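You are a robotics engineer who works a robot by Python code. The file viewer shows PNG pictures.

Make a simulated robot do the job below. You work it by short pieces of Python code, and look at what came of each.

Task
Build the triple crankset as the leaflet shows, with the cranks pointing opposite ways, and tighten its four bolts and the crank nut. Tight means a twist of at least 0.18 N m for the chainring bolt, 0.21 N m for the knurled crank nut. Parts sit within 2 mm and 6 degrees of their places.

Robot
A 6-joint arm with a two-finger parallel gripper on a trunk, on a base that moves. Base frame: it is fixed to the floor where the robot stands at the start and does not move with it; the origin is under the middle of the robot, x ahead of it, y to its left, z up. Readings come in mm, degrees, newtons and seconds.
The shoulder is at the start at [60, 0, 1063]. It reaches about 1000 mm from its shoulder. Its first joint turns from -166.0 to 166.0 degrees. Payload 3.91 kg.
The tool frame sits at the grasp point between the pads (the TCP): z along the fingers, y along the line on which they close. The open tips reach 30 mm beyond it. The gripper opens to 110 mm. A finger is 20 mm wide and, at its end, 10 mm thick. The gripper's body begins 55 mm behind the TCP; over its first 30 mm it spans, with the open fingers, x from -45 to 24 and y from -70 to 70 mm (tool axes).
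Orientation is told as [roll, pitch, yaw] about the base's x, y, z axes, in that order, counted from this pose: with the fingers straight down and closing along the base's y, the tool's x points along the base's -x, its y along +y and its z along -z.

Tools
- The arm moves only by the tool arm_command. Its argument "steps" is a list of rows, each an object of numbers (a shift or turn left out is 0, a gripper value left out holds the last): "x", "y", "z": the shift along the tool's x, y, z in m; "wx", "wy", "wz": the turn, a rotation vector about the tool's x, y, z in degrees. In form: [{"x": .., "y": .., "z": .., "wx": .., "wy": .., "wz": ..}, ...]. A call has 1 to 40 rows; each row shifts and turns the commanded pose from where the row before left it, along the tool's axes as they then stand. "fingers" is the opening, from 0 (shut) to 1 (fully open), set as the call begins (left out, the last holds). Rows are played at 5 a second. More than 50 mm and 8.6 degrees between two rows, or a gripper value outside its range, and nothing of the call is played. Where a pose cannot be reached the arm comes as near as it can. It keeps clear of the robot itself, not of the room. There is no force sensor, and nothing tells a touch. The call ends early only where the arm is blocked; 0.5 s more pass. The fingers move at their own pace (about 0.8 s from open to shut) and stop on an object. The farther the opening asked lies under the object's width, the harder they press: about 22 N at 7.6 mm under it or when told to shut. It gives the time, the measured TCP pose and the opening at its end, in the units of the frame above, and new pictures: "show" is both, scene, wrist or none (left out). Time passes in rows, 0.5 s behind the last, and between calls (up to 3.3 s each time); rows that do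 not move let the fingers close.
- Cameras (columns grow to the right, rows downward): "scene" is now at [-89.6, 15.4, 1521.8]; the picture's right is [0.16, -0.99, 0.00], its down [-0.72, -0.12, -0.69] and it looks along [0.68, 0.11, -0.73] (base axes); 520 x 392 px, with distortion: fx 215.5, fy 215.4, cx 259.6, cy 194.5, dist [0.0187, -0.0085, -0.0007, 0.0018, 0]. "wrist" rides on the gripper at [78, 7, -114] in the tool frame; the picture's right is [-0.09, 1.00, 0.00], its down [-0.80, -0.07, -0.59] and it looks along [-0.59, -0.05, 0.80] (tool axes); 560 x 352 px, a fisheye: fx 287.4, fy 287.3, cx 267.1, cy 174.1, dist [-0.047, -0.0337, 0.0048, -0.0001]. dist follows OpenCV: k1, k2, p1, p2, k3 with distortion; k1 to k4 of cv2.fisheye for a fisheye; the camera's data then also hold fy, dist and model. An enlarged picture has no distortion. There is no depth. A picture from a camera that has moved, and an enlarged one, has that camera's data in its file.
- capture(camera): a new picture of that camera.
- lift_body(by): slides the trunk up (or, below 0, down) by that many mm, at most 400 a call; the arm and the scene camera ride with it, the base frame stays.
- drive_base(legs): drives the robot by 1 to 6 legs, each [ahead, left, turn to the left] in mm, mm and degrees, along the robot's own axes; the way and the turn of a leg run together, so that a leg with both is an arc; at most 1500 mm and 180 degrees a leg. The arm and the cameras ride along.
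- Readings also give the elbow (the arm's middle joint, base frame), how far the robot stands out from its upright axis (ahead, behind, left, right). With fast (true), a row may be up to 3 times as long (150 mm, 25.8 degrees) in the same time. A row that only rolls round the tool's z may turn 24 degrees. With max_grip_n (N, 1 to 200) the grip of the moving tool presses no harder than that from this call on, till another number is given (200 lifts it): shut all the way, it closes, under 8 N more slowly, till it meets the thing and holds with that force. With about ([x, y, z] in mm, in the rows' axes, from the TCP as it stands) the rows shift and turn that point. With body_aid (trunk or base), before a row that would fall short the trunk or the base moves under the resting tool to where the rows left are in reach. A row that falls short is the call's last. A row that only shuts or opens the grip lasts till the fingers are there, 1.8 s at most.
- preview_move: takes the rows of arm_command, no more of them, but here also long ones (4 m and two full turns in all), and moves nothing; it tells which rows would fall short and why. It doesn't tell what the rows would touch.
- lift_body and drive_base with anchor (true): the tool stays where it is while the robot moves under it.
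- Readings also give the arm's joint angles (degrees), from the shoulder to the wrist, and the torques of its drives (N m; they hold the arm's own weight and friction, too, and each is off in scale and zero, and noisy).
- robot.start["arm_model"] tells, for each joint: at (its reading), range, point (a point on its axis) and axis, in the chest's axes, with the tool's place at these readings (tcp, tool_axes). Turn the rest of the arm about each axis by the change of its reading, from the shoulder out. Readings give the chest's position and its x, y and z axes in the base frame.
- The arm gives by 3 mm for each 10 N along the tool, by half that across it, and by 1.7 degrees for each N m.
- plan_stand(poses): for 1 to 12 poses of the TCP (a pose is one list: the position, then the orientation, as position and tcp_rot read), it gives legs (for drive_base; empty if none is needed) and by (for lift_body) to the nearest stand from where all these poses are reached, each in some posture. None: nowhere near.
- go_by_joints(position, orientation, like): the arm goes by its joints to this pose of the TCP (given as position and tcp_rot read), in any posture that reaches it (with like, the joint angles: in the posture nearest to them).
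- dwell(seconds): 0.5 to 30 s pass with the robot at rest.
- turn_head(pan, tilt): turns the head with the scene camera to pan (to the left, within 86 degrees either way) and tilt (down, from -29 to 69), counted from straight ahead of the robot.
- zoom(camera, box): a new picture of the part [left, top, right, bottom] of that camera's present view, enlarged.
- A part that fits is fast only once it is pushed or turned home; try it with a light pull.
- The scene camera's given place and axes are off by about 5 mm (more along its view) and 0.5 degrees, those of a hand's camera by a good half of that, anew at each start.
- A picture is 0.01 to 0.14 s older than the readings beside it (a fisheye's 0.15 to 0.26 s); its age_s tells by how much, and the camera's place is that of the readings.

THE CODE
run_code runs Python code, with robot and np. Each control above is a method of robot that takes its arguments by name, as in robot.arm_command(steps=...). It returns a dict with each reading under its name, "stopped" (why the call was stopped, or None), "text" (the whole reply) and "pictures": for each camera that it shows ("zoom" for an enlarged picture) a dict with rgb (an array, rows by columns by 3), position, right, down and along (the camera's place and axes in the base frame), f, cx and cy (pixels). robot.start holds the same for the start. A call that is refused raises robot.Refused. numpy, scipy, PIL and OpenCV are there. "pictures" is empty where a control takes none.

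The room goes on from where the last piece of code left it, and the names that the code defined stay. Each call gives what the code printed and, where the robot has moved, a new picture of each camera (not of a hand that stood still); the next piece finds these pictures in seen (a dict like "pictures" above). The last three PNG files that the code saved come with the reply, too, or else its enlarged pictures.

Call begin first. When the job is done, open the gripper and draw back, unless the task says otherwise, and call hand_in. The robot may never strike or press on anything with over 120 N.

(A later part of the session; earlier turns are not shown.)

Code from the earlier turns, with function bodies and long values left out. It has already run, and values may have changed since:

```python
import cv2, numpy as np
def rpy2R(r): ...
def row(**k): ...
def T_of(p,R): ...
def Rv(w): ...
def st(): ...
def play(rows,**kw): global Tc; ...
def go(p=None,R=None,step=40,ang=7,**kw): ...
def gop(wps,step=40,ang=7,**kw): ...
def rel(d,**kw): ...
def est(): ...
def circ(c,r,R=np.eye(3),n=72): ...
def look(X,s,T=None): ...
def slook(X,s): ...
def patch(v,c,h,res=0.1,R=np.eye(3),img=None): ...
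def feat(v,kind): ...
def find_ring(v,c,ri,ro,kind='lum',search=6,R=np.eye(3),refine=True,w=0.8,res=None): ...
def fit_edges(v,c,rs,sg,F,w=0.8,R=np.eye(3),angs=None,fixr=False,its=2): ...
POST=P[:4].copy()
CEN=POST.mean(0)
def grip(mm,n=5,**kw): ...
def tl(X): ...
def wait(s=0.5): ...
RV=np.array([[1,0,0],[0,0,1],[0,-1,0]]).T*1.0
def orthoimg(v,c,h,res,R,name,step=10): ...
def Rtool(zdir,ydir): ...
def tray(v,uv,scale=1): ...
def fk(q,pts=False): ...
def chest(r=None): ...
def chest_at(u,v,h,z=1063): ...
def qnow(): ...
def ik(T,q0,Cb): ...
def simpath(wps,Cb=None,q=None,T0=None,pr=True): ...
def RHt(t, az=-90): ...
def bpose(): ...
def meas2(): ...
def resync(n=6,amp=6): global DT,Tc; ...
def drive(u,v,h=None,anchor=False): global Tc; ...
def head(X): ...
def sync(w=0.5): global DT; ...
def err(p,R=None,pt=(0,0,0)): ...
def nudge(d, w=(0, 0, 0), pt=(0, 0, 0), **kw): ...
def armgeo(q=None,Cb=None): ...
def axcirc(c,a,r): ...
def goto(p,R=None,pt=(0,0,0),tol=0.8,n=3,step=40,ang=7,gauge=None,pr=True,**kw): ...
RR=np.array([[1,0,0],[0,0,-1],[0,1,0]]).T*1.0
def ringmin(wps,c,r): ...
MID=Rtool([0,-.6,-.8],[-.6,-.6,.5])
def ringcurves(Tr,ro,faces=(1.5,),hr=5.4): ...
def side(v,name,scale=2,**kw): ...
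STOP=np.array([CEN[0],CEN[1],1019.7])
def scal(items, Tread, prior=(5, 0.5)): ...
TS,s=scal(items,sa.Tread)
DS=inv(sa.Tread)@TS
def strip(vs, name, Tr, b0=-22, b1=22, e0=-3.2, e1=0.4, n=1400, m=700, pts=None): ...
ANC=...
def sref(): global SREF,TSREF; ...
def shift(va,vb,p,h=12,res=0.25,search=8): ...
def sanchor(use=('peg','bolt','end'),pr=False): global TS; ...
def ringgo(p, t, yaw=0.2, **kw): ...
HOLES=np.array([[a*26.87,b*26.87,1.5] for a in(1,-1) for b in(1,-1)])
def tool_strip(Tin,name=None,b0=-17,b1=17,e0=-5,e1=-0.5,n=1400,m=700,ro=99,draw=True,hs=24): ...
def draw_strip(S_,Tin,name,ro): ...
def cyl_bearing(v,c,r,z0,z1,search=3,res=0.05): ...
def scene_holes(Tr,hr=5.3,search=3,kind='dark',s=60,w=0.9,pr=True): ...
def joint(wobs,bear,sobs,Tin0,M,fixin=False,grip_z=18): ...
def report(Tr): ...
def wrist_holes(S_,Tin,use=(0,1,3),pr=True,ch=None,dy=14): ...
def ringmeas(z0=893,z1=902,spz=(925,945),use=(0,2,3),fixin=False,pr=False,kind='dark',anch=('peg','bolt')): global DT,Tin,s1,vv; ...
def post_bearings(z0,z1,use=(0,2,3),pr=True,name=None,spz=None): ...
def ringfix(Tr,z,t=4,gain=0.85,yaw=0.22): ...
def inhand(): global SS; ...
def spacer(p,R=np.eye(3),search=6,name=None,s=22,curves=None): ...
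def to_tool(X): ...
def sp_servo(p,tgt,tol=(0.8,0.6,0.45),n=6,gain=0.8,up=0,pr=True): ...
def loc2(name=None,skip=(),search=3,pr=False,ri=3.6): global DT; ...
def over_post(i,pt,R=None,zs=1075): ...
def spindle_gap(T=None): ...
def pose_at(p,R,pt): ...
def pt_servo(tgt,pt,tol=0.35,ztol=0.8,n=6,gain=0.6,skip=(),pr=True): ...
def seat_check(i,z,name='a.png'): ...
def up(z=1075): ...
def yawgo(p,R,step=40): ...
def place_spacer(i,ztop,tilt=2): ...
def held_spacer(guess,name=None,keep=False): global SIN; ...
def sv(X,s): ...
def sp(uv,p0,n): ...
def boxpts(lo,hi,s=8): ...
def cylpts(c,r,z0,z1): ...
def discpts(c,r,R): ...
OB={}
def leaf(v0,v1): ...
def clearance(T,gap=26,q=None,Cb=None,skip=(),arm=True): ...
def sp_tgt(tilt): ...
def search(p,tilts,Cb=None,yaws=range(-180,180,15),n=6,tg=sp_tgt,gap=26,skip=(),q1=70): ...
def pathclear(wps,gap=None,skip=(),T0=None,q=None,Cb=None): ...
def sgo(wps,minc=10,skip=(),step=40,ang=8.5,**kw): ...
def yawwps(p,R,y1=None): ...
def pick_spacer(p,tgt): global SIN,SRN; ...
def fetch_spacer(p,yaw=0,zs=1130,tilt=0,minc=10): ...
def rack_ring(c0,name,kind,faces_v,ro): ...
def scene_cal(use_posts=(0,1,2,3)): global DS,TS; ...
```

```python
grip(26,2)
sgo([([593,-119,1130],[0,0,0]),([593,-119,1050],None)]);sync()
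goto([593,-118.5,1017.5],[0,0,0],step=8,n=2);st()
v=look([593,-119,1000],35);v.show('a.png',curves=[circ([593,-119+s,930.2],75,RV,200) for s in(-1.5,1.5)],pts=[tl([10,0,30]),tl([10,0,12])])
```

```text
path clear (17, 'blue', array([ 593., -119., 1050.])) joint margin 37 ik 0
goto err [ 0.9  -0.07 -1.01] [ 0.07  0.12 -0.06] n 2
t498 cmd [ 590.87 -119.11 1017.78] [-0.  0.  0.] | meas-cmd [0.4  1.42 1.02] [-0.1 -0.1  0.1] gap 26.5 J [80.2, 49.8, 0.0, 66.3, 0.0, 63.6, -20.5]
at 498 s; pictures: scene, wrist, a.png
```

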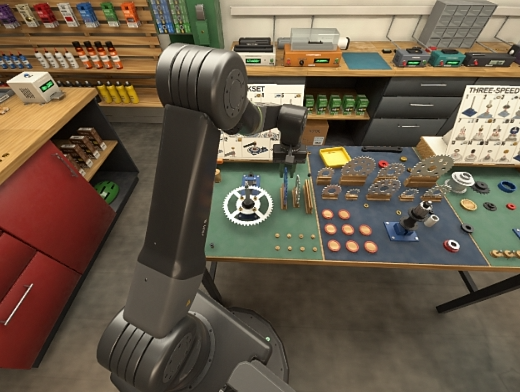

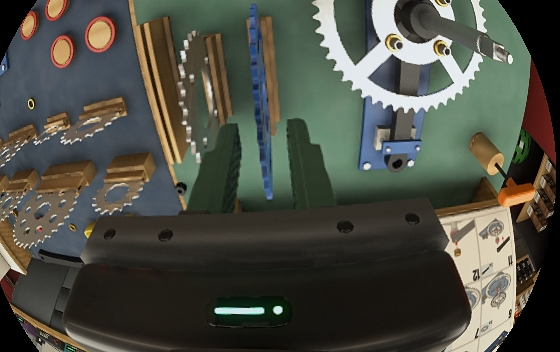

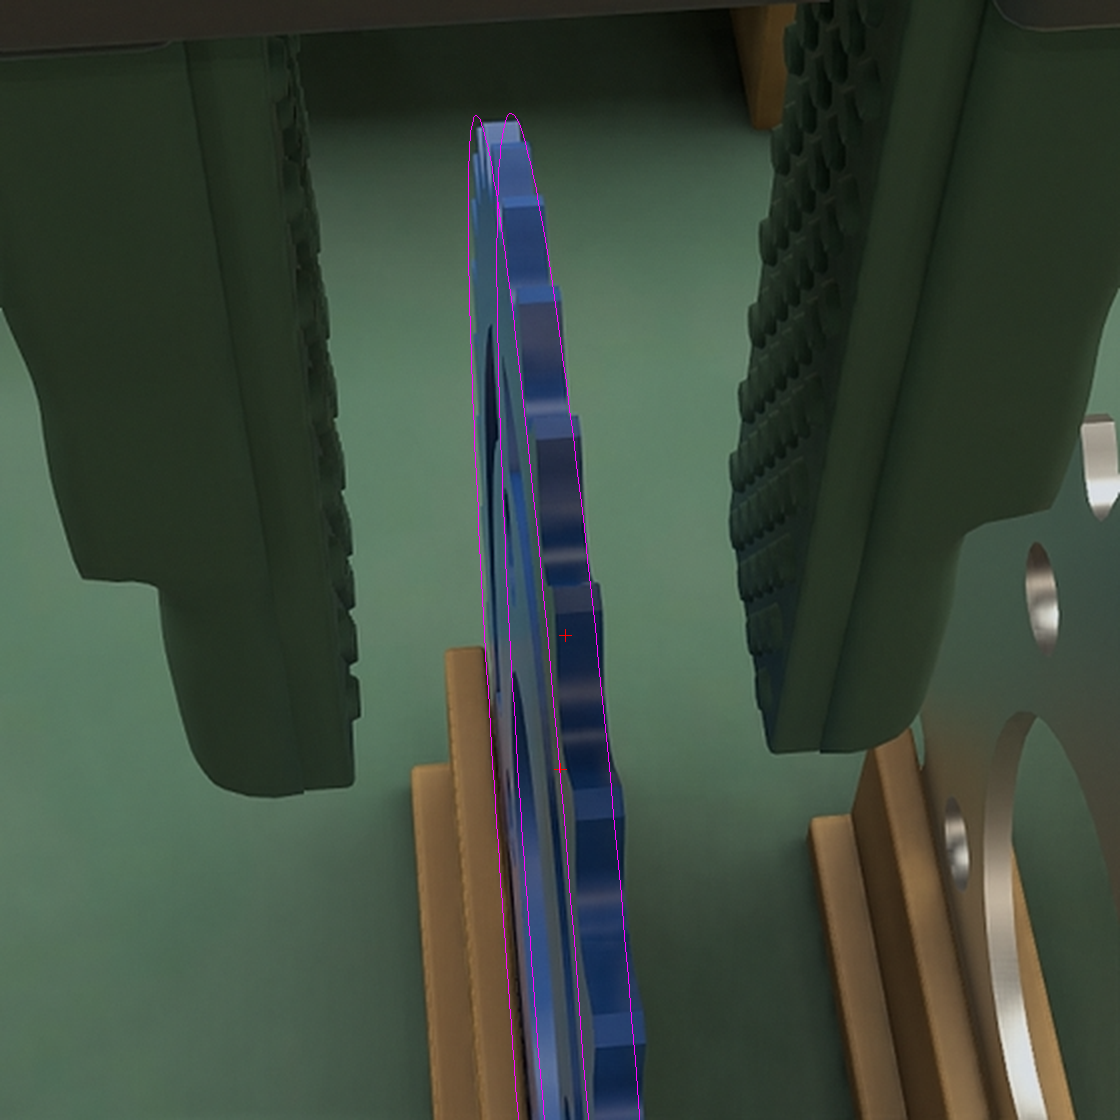

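```python
nudge([0.5,-0.8,-0.5]);wait();grip(12,3);grip(0,6);sync();st()
Tin=T_of(to_tool([593,-119.1,930.2]),RR);Tin[1,3]=-0.4;print(Tin[:3,3])
rel([0,0,8],step=4);rel([0,0,62],step=10);wait();st()
del OB['blue']
wps=[([580,-119,1180],[0,0,0]),([480,-100,1230],None),([470,60,1230],[0,0,40]),([470,140,1230],[0,0,80]),([500,140,1200],MID),([528,113,1075],RHt(4))]
ringmin(wps,Tin[:3,3],75);print(pathclear(wps))
gop(wps,step=25,ang=4);sync(1.0);st()
ringgo([CEN[0],CEN[1],1050],4.5,step=15,tol=1.5);sanchor(('peg','bolt'))
s1=slook(tl(Tin[:3,3]),60);s1.T=TS;s1.show('b.png',curves=ringcurves(est()@Tin,75))
SS=tool_strip(Tin,'c.png',ro=75,b0=-18,b1=18)
```

```text
t502 cmd [ 591.37 -119.91 1017.28] [-0.  0.  0.] | meas-cmd [ 1.14  0.31 -0.28] [-0.   0.   0.1] gap 2.0 J [80.4, 50.0, 0.0, 66.0, 0.0, 63.9, -20.7]
[ 0.   -0.4  87.38]
t505 cmd [ 591.37 -119.91 1087.28] [-0.  0.  0.] | meas-cmd [-0.09 -1.88 -0.28] [-0.1 -0.   0.1] gap 2.0 J [80.4, 45.1, 0.0, 62.6, 0.0, 72.2, -20.7]
  min z of ring 938
  min z of ring 1024
  min z of ring 1068
  min z of ring 1068
  min z of ring 1059
  min z of ring 1055
((65, 'spindle', array([ 528.,  113., 1075.])), 18, 0, array([  38.,   54.,   98.,  -69.,   97., -116.]))
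t520 cmd [ 528.  113. 1075.] [  86.    0. -180.] | meas-cmd [-0.61  2.36  0.4 ] [-0.   0.2  0.2] gap 2.0 J [37.8, 54.4, 0.0, 97.3, -68.8, 96.6, -116.4]
goto err [-0.01  0.95  0.61] [ 0.1   0.04 -0.21] n 2
anchor 7 [ 0.47  0.2  -0.4   0.   -0.02  0.02] res 0.3
at 524 s; pictures: scene, wrist, b.png, c.png
```

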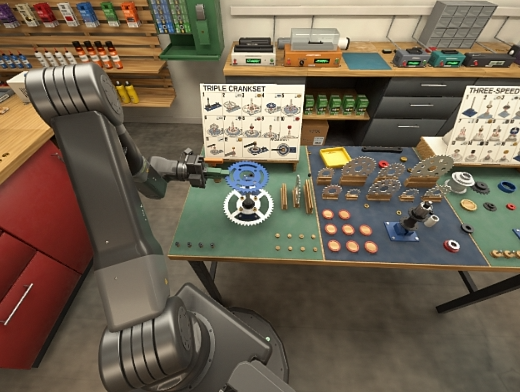

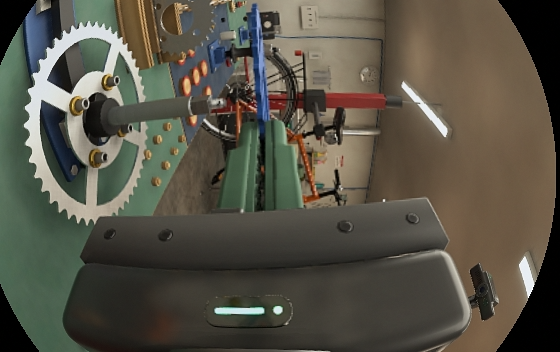

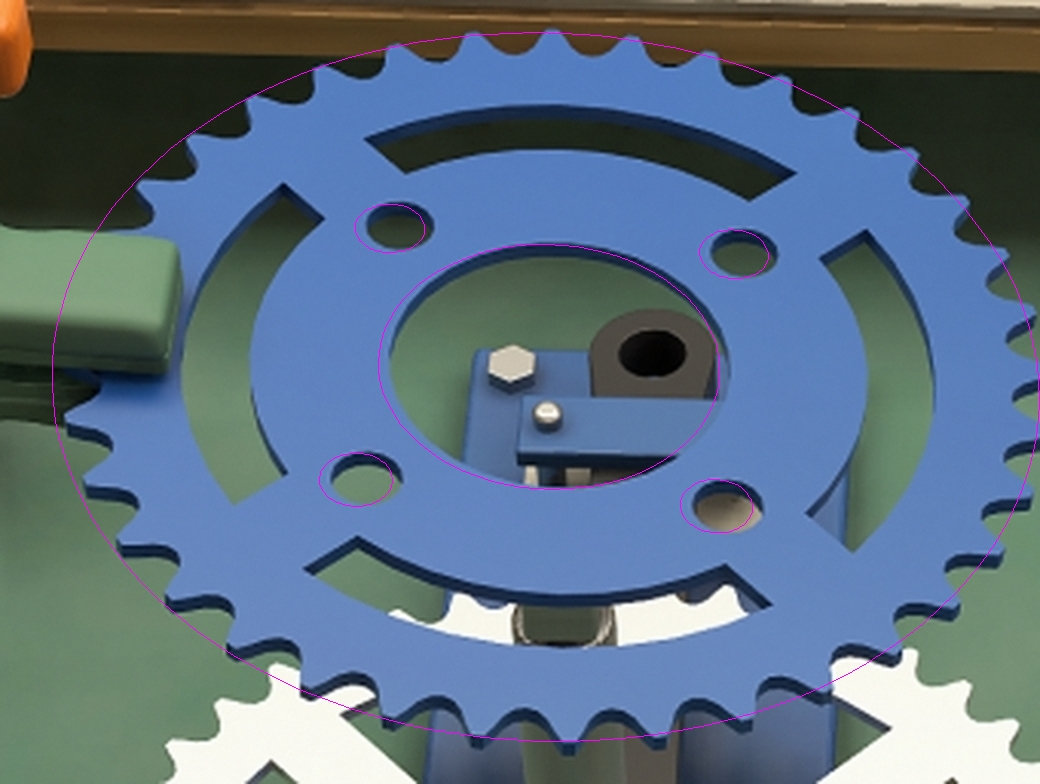

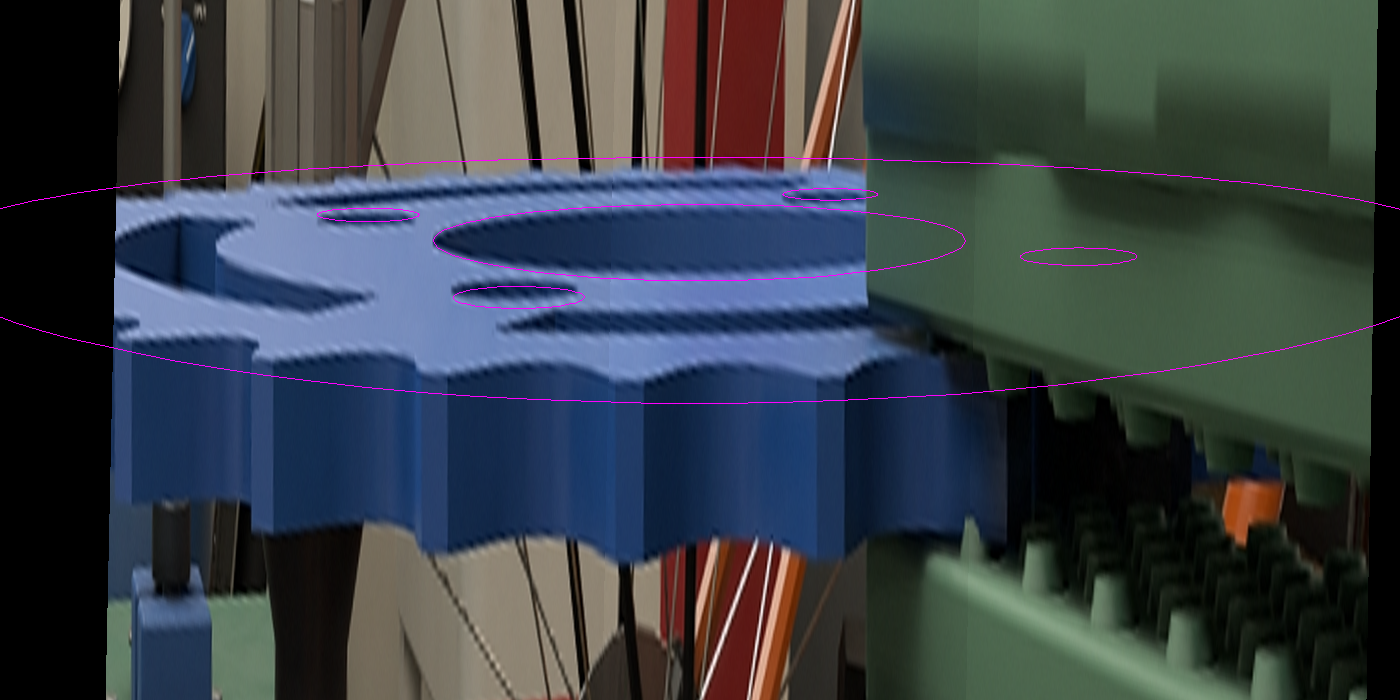

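```python
def scene_holes(Tr,hr=5.3,search=3,kind='dark',s=60,w=0.9,pr=True):
    v=slook(Tr[:3,3],s);v.T=TS;out=[]
    for h in HOLES:
        p=(Tr@np.r_[h,1])[:3];a=v.rgb.astype(np.float32)
        face=np.median(v.sample(circ(p,8.0,Tr[:3,:3])[None],a)[0],0)
        F=np.linalg.norm(a-face,axis=2)
        v.F=F
        g=np.clip(F,0,45);res=0.15;Pp,gg=patch(v,p,search+hr+1.5,res,Tr[:3,:3],g)
        k=np.arange(-int((hr+1.3)/res),int((hr+1.3)/res)+1)*res;rr=np.hypot(*np.meshgrid(k,k));pos=(rr<=hr)&(rr>hr-1.5);neg=(rr>hr)&(rr<=hr+1.3)
        C=cv2.matchTemplate(Pp,(pos/pos.sum()-neg/neg.sum()).astype(np.float32),cv2.TM_CCORR);i,j=np.unravel_index(C.argmax(),C.shape);o=(len(k)-1)//2
        c=p+Tr[:3,:3]@np.array([gg[i+o],gg[j+o],0])
        c,rs,inf=fit_edges(v,c,[hr],[-1],F,w,Tr[:3,:3]);ok=inf['n']>50 and abs(rs[0]-hr)<0.3
        if pr: print('  hole',h[:2],c-p,np.round(rs,2),inf,ok)
        if ok: out.append((h,v.ray(v.proj(c))))
    return v,out
Tin[2,3]=88.2
wobs=wrist_holes(SS,Tin,use=(0,1,3),ch=2)
ringgo([CEN[0],CEN[1],945],4.5,step=15,tol=1.5);st()
Tr=ringmeas(899,906,spz=(912,930),pr=True)
side(vv,'a.png');s1.show('b.png',curves=ringcurves(Tr,75,hr=5.3))
```

```text
whole 0 513 289 off -2.8 -6.9 score 78.9
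  whole 1 366 219 off -0.3 5.0 score 68.7
  whole 3 817 197 off -10.3 3.5 score 40.2
goto err [-0.   -0.45 -1.3 ] [ 0.14  0.04 -0.21] n 0
t526 cmd [527.37 113.36 952.32] [  85.5    0.  -179.8] | meas-cmd [-0.76  0.12  1.28] [-0.1 -0.1  0.2] gap 2.0 J [37.6, 69.1, 0.0, 94.0, -67.9, 91.9, -105.5]
anchor 7 [ 0.7   0.24 -0.22 -0.01 -0.01  0.04] res 1.0
  post 0 [11.64 -0.7   0.  ]
  post 2 [13.4  -0.56  0.  ]
  post 3 [ 9.52 -0.44  0.  ]
  hole [26.87 26.87] [0.11 0.33 0.02] [5.27] {'rms': 0.072, 'n': 78} True
  hole [ 26.87 -26.87] [-0.14  0.2   0.02] [5.28] {'rms': 0.065, 'n': 80} True
  hole [-26.87  26.87] [-0.02  0.18  0.01] [5.3] {'rms': 0.051, 'n': 82} True
  hole [-26.87 -26.87] [-0.25  0.07  0.01] [5.28] {'rms': 0.041, 'n': 80} True
joint dx [-0.2   1.    0.2   0.04 -0.   -0.01] in [ 0.1  -0.42 89.03] [0.33 0.18 0.01] maxres 5.6
 ring centre [ -0.17   0.55 946.42] normal [-0.02 -4.72] nb 4 ns 4
  post 2 hole-post [-0.36  0.49] top z 950.2
  post 3 hole-post [-0.02  0.7 ] top z 945.7
  post 0 hole-post [-0.31  0.16] top z 950.1
  post 1 hole-post [0.03 0.36] top z 945.7
at 527 s; pictures: scene, wrist, a.png, b.png
```

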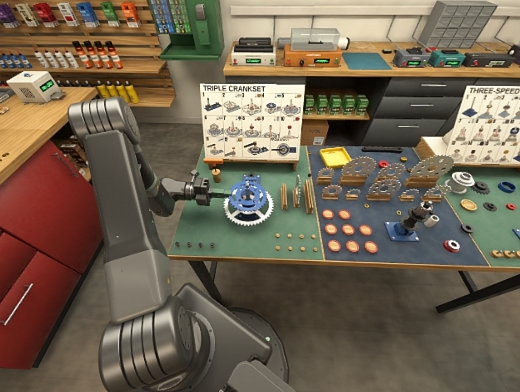

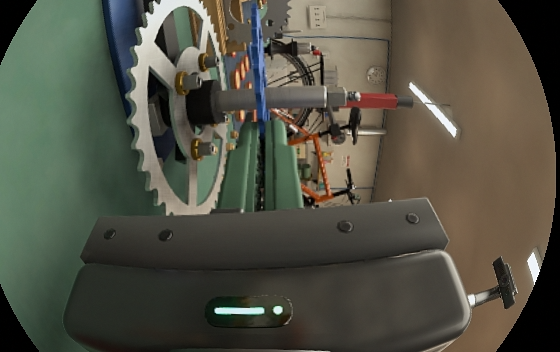

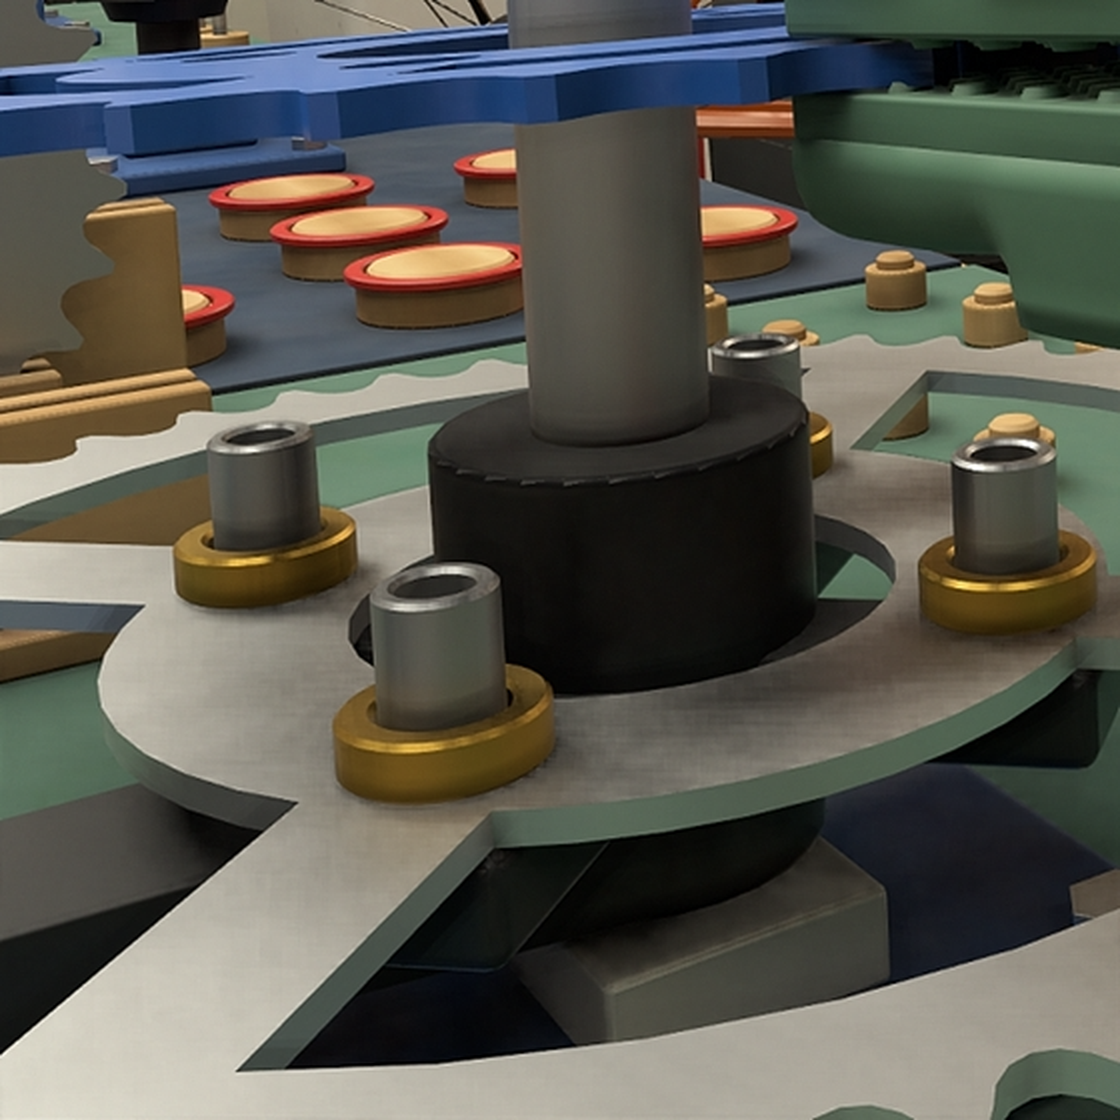

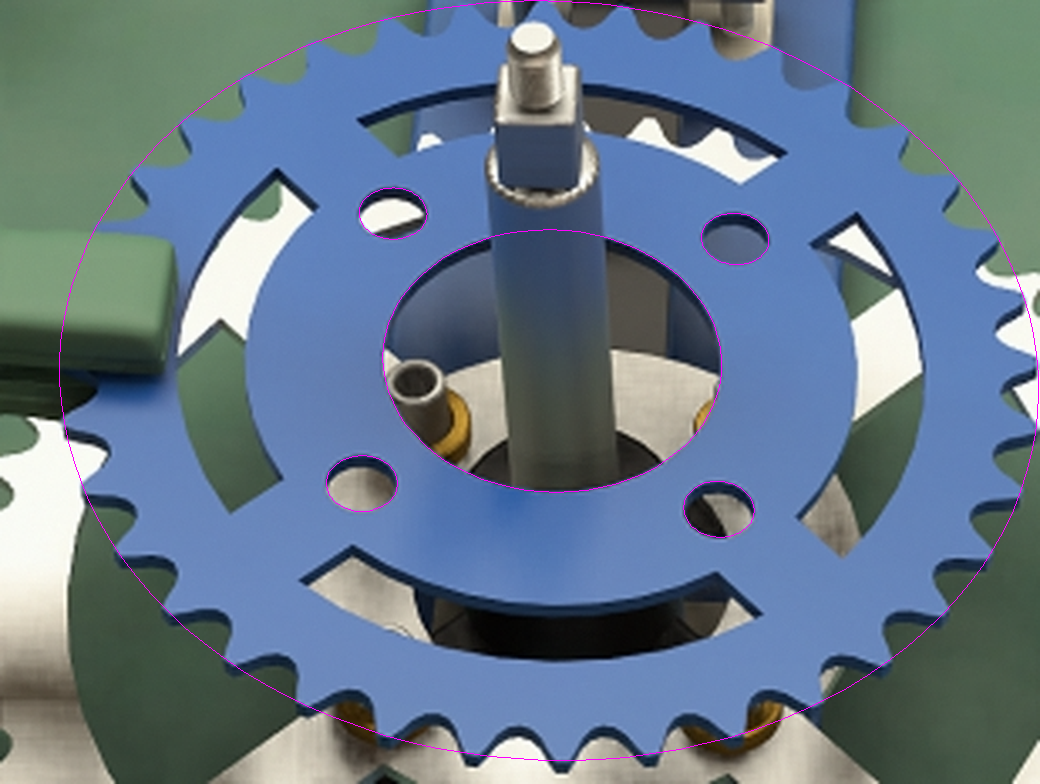

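```python
wobs=wobs[:2]
Tr=ringmeas(899,906,spz=(912,930))
ringfix(Tr,918,t=4.6,gain=0.7);Tr=ringmeas(898.5,903,spz=(935,955),use=(2,3),fixin=True,anch=None,pr=True)
for i in range(4):
    ringfix(Tr,913,t=4.6,gain=0.45);Tr=ringmeas(898.5,903,spz=(930,950),use=(2,),fixin=True,anch=None)
    Hh=HOLES@Tr[:3,:3].T+Tr[:3,3]
    if max(np.linalg.norm(POST[:,:2]-h[:2],axis=1).min() for h in Hh)<0.4: break
side(vv,'a.png');st()
```

```text
anchor 7 [ 0.71  0.24 -0.22 -0.01 -0.01  0.04] res 1.0
joint dx [-0.39  0.77  0.43  0.01  0.03  0.08] in [-0.01 -0.5  88.83] [ 0.31 -0.04  0.17] maxres 1.3
 ring centre [ -0.31   0.57 946.59] normal [-0.14 -4.68] nb 4 ns 4
  post 2 hole-post [-0.45  0.45] top z 950.4
  post 3 hole-post [-0.23  0.65] top z 946.0
  post 0 hole-post [-0.4   0.24] top z 950.2
  post 1 hole-post [-0.18  0.44] top z 945.8
  post 2 [11.67 -0.74  0.  ]
  post 3 [ 5.37 -0.64  0.  ]
  hole [26.87 26.87] [-0.14  0.29  0.02] [5.27] {'rms': 0.042, 'n': 90} True
  hole [ 26.87 -26.87] [-0.04  0.27  0.02] [5.24] {'rms': 0.044, 'n': 86} True
  hole [-26.87  26.87] [-0.16  0.15  0.01] [5.29] {'rms': 0.041, 'n': 84} True
  hole [-26.87 -26.87] [-0.03  0.1   0.01] [5.28] {'rms': 0.04, 'n': 90} True
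joint dx [-0.79  0.13  0.68 -0.03  0.03  0.09] in [-0.01 -0.5  88.83] [ 0.31 -0.04  0.17] maxres 1.3
 ring centre [  0.95   1.01 917.68] normal [-0.12 -4.84] nb 3 ns 4
  post 2 hole-post [1.05 0.65] top z 921.5
  post 3 hole-post [0.8  0.87] top z 917.0
  post 0 hole-post [1.09 0.91] top z 921.4
  post 1 hole-post [0.85 1.12] top z 916.8
joint dx [-0.48  0.09  0.28  0.02 -0.    0.08] in [-0.01 -0.5  88.83] [ 0.31 -0.04  0.17] maxres 0.9
 ring centre [  0.68  -0.47 911.79] normal [-0.16 -4.82] nb 2 ns 4
  post 2 hole-post [ 0.78 -0.84] top z 915.6
  post 3 hole-post [ 0.52 -0.62] top z 911.1
  post 0 hole-post [ 0.82 -0.56] top z 915.5
  post 1 hole-post [ 0.57 -0.36] top z 911.0
joint dx [-0.14  0.48  1.12 -0.03 -0.01  0.1 ] in [-0.01 -0.5  88.83] [ 0.31 -0.04  0.17] maxres 1.9
 ring centre [  1.01   0.27 913.25] normal [ 0.01 -4.51] nb 2 ns 4
  post 2 hole-post [0.86 0.18] top z 916.9
  post 3 hole-post [1.11 0.38] top z 912.6
  post 0 hole-post [ 0.9  -0.06] top z 916.9
  post 1 hole-post [1.16 0.12] top z 912.6
joint dx [-0.11  0.47  1.17 -0.03 -0.03  0.1 ] in [-0.01 -0.5  88.83] [ 0.31 -0.04  0.17] maxres 1.9
 ring centre [  1.01   0.22 913.29] normal [-0.01 -4.51] nb 2 ns 4
  post 2 hole-post [0.86 0.13] top z 916.9
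  post 3 hole-post [1.11 0.32] top z 912.7
  post 0 hole-post [ 0.91 -0.11] top z 916.9
  post 1 hole-post [1.16 0.07] top z 912.6
joint dx [1.29 0.43 0.56 0.02 0.02 0.15] in [-0.01 -0.5  88.82] [ 0.31 -0.04  0.18] maxres 2.2
 ring centre [ -1.26   0.5  913.18] normal [ 0.02 -4.53] nb 2 ns 4
  post 2 hole-post [-1.16  0.17] top z 916.8
  post 3 hole-post [-1.4   0.36] top z 912.5
  post 0 hole-post [-1.12  0.41] top z 916.8
  post 1 hole-post [-1.35  0.59] top z 912.6
t535 cmd [526.18 112.52 919.39] [  85.71   -0.25 -179.93] | meas-cmd [-0.3   0.96  0.41] [-0.09 -0.05 -0.17] gap 2.0 J [37.7, 73.5, 0.0, 91.7, -67.5, 91.4, -103.7]
at 535 s; pictures: scene, wrist, a.png
```

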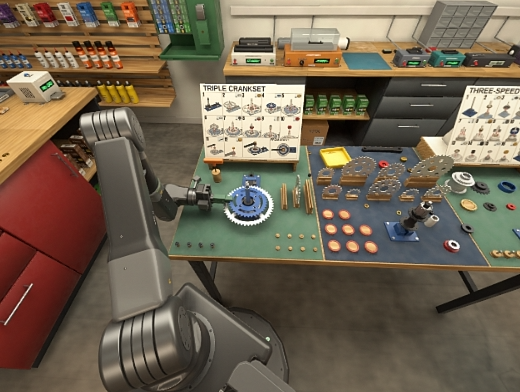

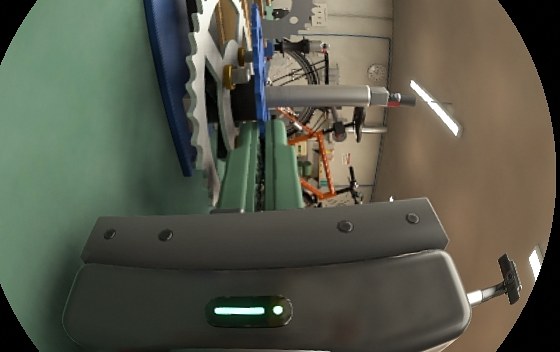

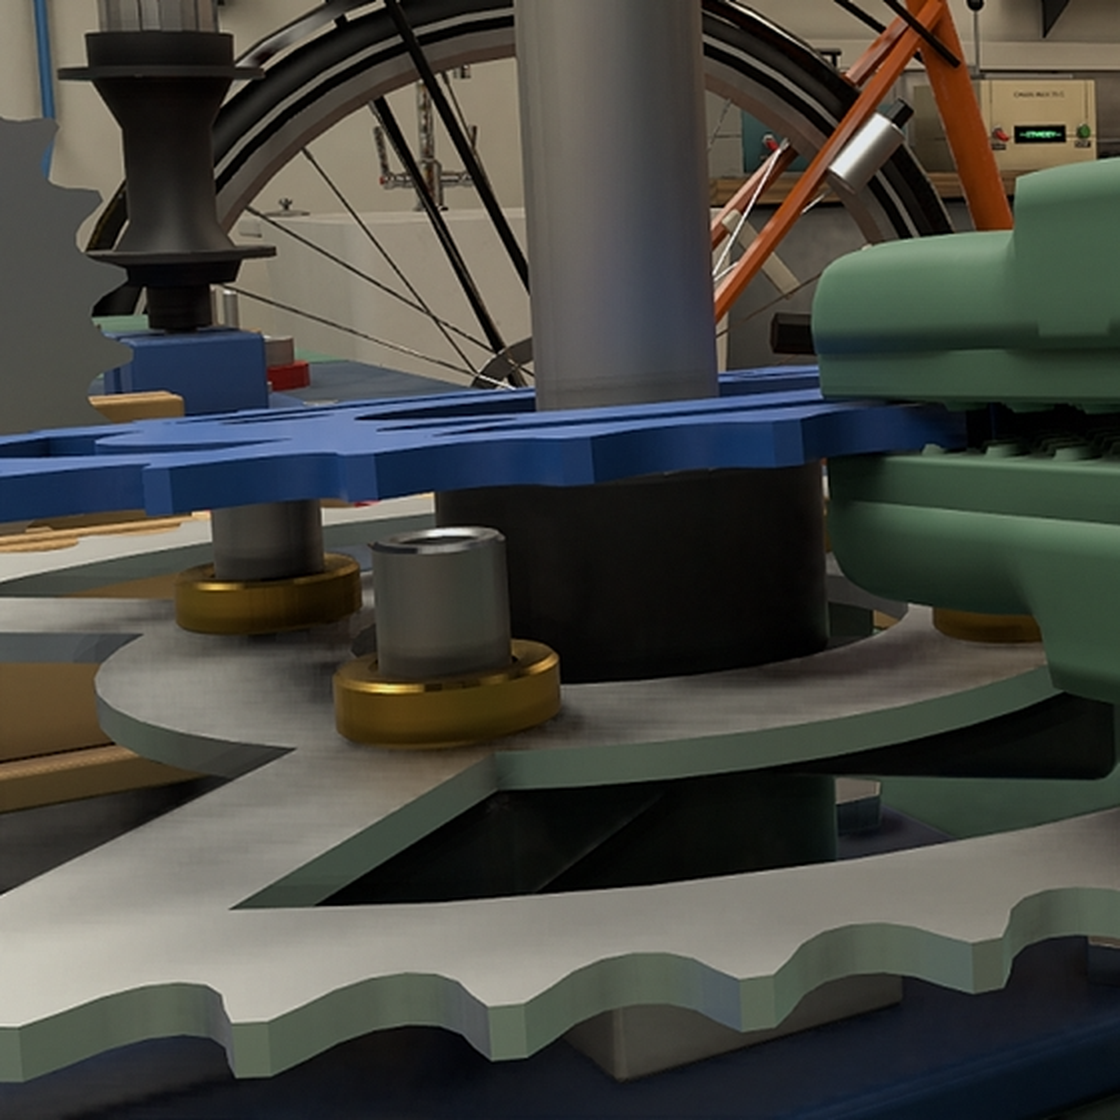

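```python
def rm(): 
    global Tr
    Tr=ringmeas(898.5,903,spz=(925,945),use=(),fixin=True,anch=None)
    S_=tool_strip(Tin,b0=-18,b1=18);wrist_holes(S_,Tin,use=(0,1),ch=2,dy=30)
nudge([0.7,-0.2,-1.2]);rm()
d=np.array([CEN[0],CEN[1],0])-Tr[:3,3];nudge([0.4*d[0],0.4*d[1],-1.5]);rm();s1.show('b.png');st()
```

```text
joint dx [-0.42  0.52  0.53 -0.03 -0.02  0.1 ] in [-0.01 -0.5  88.82] [ 0.31 -0.04  0.18] maxres 1.0
 ring centre [ -0.37  -0.27 911.44] normal [-0.02 -4.49] nb 1 ns 4
  post 2 hole-post [-0.25 -0.63] top z 915.0
  post 3 hole-post [-0.55 -0.44] top z 910.8
  post 0 hole-post [-0.21 -0.33] top z 915.0
  post 1 hole-post [-0.5  -0.15] top z 910.8
  whole 0 519 289 off 0.0 0.5 score 78.5
  whole 1 371 219 off 0.3 -0.3 score 67.5
joint dx [-0.14 -0.09 -0.07  0.01 -0.02  0.07] in [-0.01 -0.5  88.83] [ 0.31 -0.04  0.18] maxres 0.8
 ring centre [ -0.1    0.03 909.78] normal [ 0.01 -4.5 ] nb 1 ns 4
  post 2 hole-post [ 0.02 -0.33] top z 913.4
  post 3 hole-post [-0.27 -0.14] top z 909.2
  post 0 hole-post [ 0.06 -0.04] top z 913.4
  post 1 hole-post [-0.22  0.15] top z 909.2
  whole 0 519 289 off 0.0 0.4 score 75.4
  whole 1 371 219 off 0.3 -0.3 score 65.6
t537 cmd [527.03 112.43 916.69] [  85.71   -0.25 -179.93] | meas-cmd [1.57 1.15 0.01] [-0.09 -0.05 -0.17] gap 2.0 J [37.8, 74.0, 0.0, 91.3, -67.6, 91.4, -103.7]
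at 537 s; pictures: scene, wrist, b.png
```

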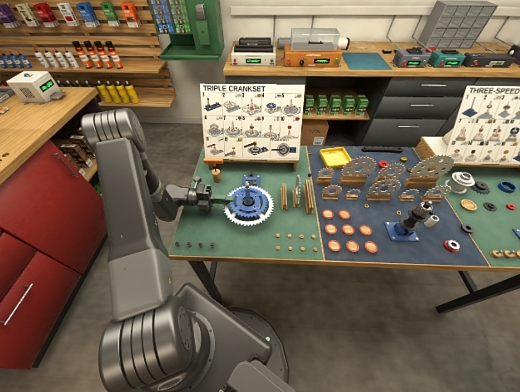

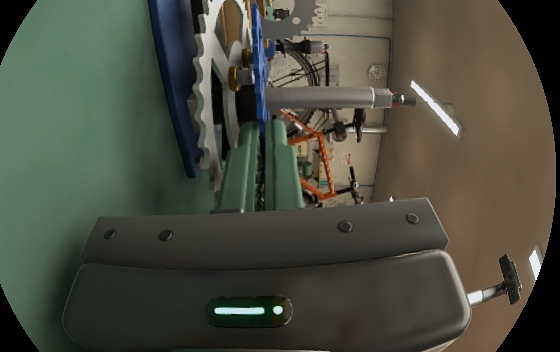

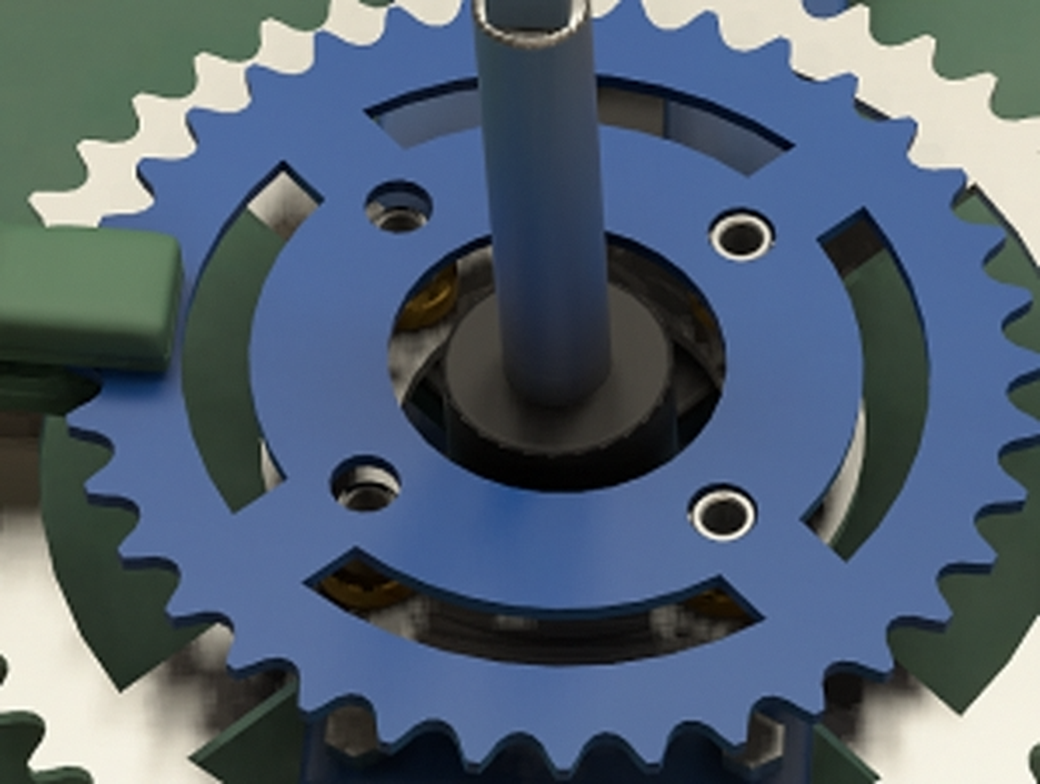

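```python
nudge([0,0,-3],step=1.5);rm();s1.show('b.png');st()
print('finger underside',tl([0,-16.5,10]),tl([0,-11.5,30]))
v=look(tl([5,-12,10]),30);side(v,'a.png',1.5)
```

```text
joint dx [-0.19  0.3   1.06 -0.06 -0.02  0.12] in [-0.01 -0.5  88.83] [ 0.31 -0.04  0.18] maxres 1.8
 ring centre [  0.4    0.02 906.56] normal [ 0.02 -4.45] nb 1 ns 3
  post 2 hole-post [ 0.53 -0.34] top z 910.1
  post 3 hole-post [ 0.23 -0.15] top z 906.0
  post 0 hole-post [ 0.58 -0.03] top z 910.2
  post 1 hole-post [0.28 0.15] top z 906.0
  whole 0 519 288 off 0.0 -0.6 score 85.4
  whole 1 372 215 off 1.3 -4.3 score 52.8
t538 cmd [527.03 112.43 913.69] [  85.71   -0.25 -179.93] | meas-cmd [ 1.77  0.54 -0.29] [-0.09 -0.05 -0.27] gap 2.0 J [37.8, 74.5, 0.0, 90.9, -67.6, 91.4, -103.6]
finger underside [528.14 105.26 896.3 ] [528.13  84.95 899.84]
at 538 s; pictures: scene, wrist, b.png, a.png
```

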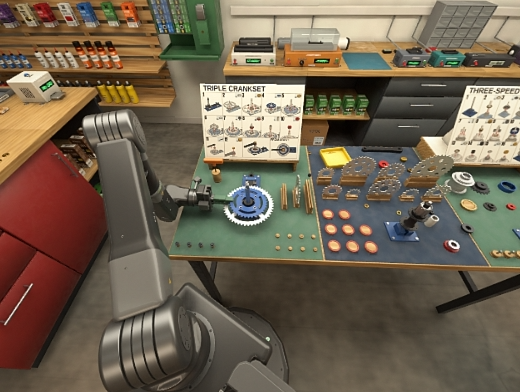

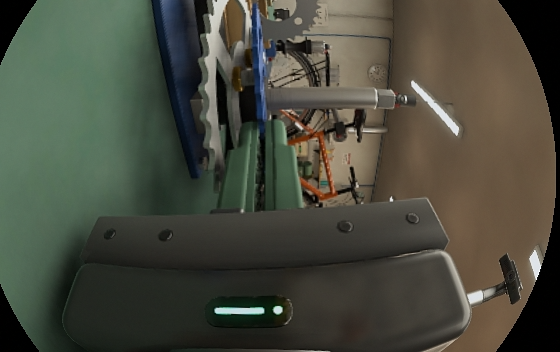

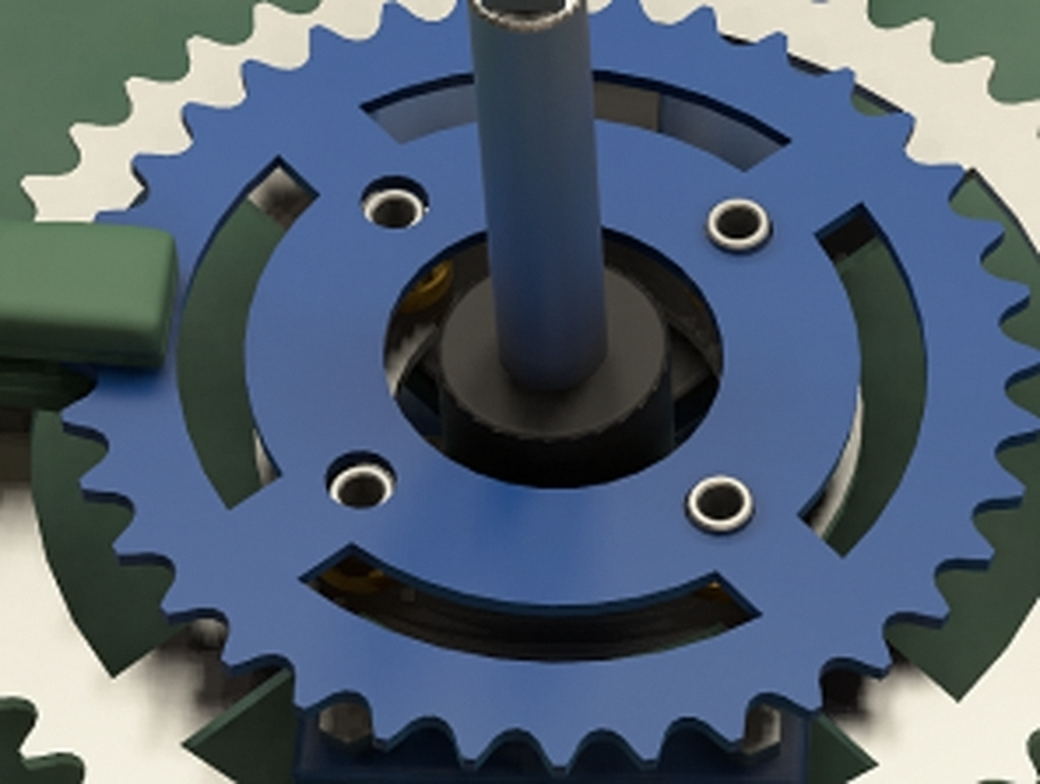

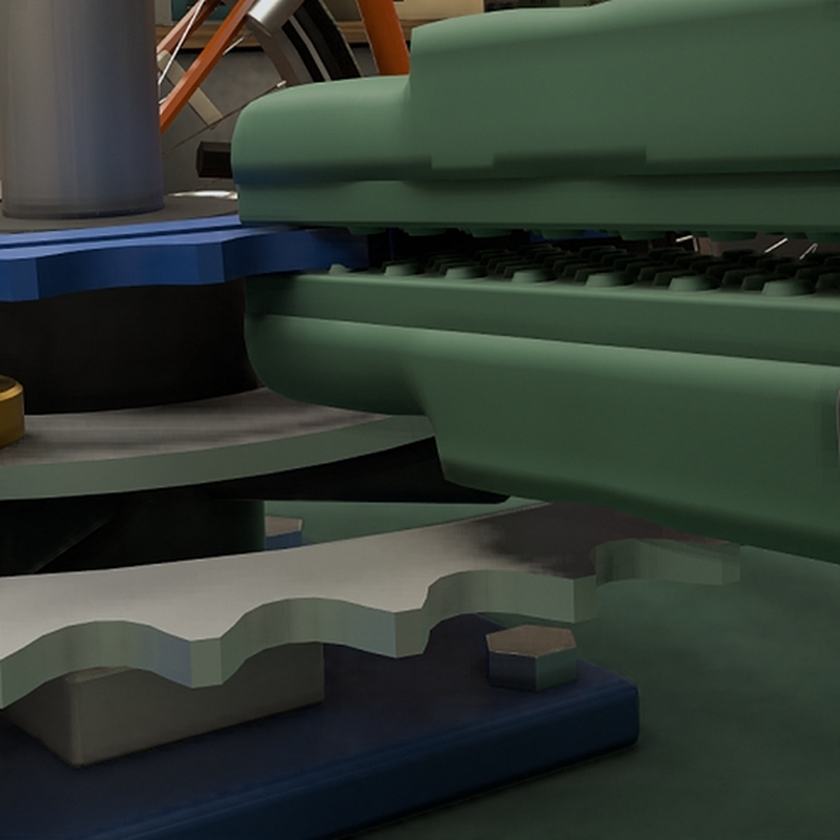

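```python
grip(6.5,6);wait()
play([row(z=-0.003)]*10);sync();st()
v=look([CEN[0],CEN[1]+10,900],55);side(v,'b.png',1.5)
s1=slook([CEN[0],CEN[1],900],70);s1.T=TS;s1.show('c.png',curves=ringcurves(T_of([CEN[0],CEN[1],899],Rv([0,0,0.22])),75,hr=5.3)[:2])
```

```text
t543 cmd [527.01 142.34 915.93] [  85.71   -0.25 -179.93] | meas-cmd [-0.1  -0.27 -0.33] [-0.09  0.05 -0.27] gap 6.8 J [34.4, 74.5, 0.0, 89.0, -64.3, 92.9, -105.0]
at 543 s; pictures: scene, wrist, b.png, c.png
```

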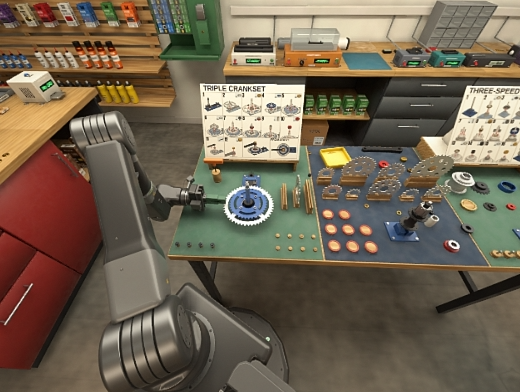

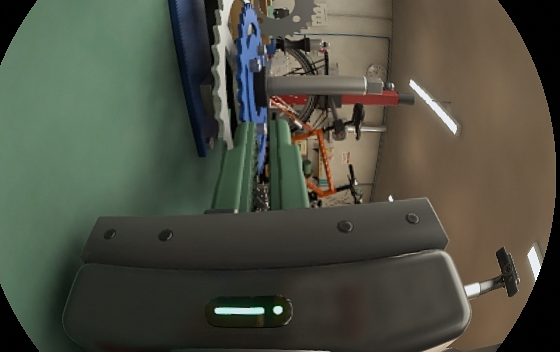

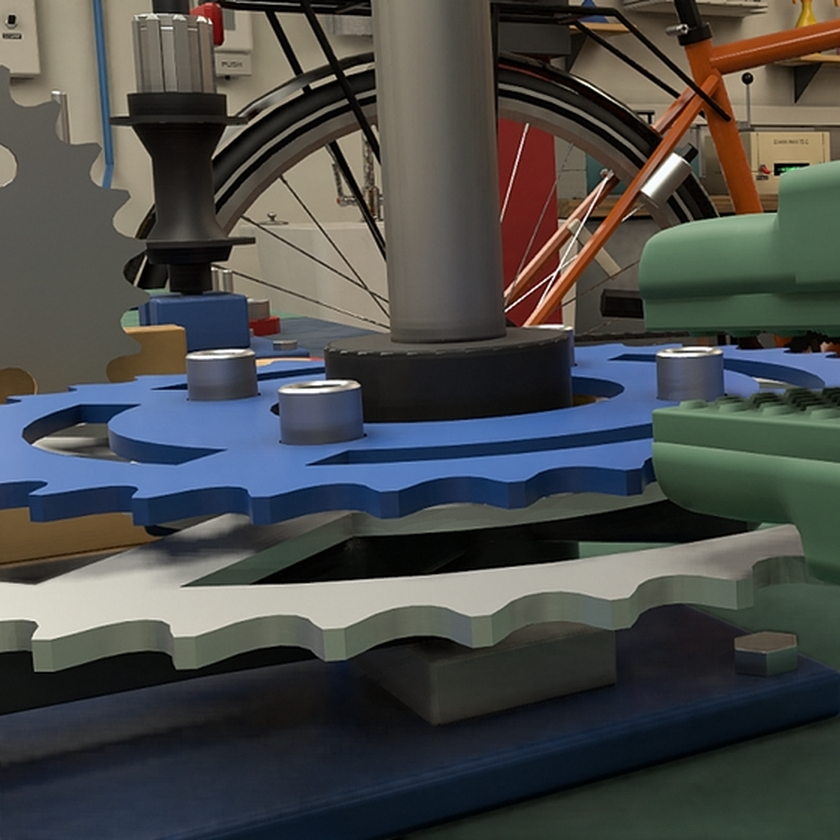

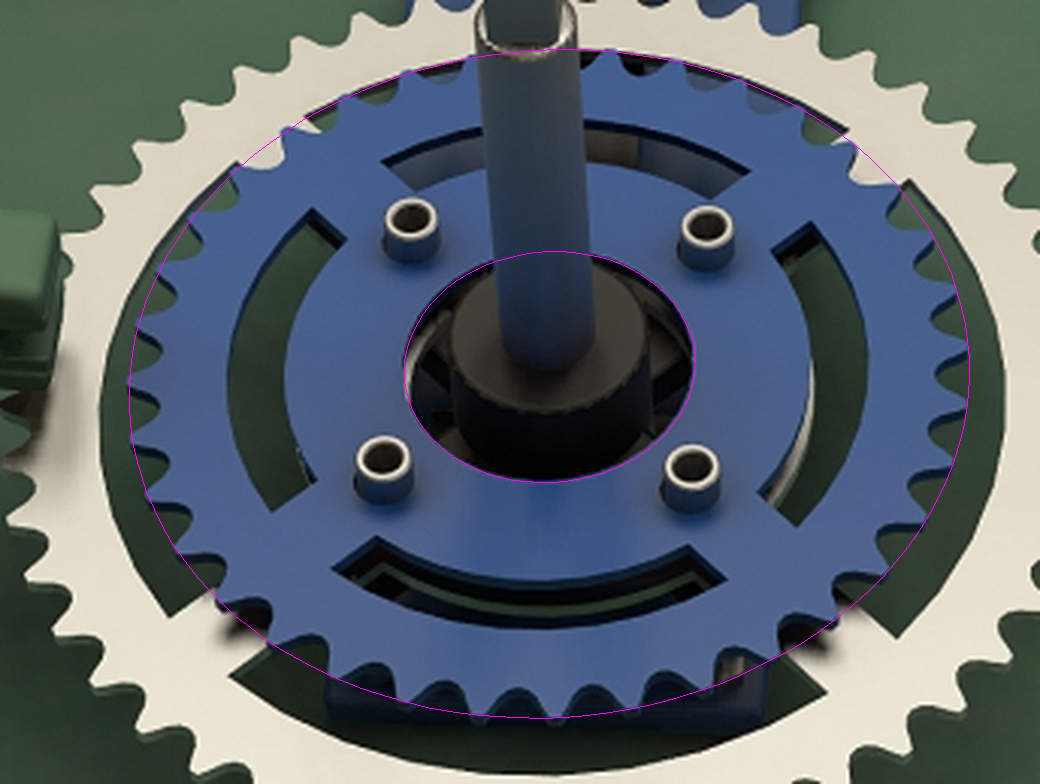

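```python
gop([([528,160,1100],RHt(4)),([500,140,1130],MID),([470,140,1130],[0,0,80]),([430,130,1150],[0,-10,150])]);grip(110,3);sync();st()
c=chest();P0=(c@[190,0,-230,1])[:3]
a=look(P0,200);a.show('a.png');b=sv(P0,220);b.show('b.png')
```

```text
t554 cmd [ 430.  130. 1150.] [ -0. -10. 150.] | meas-cmd [ 0.87  0.58 -0.4 ] [0.1  0.17 0.2 ] gap 110.0 J [56.3, 18.6, 0.0, 92.7, 5.7, 77.3, -148.3]
at 554 s; pictures: scene, wrist, a.png, b.png
```

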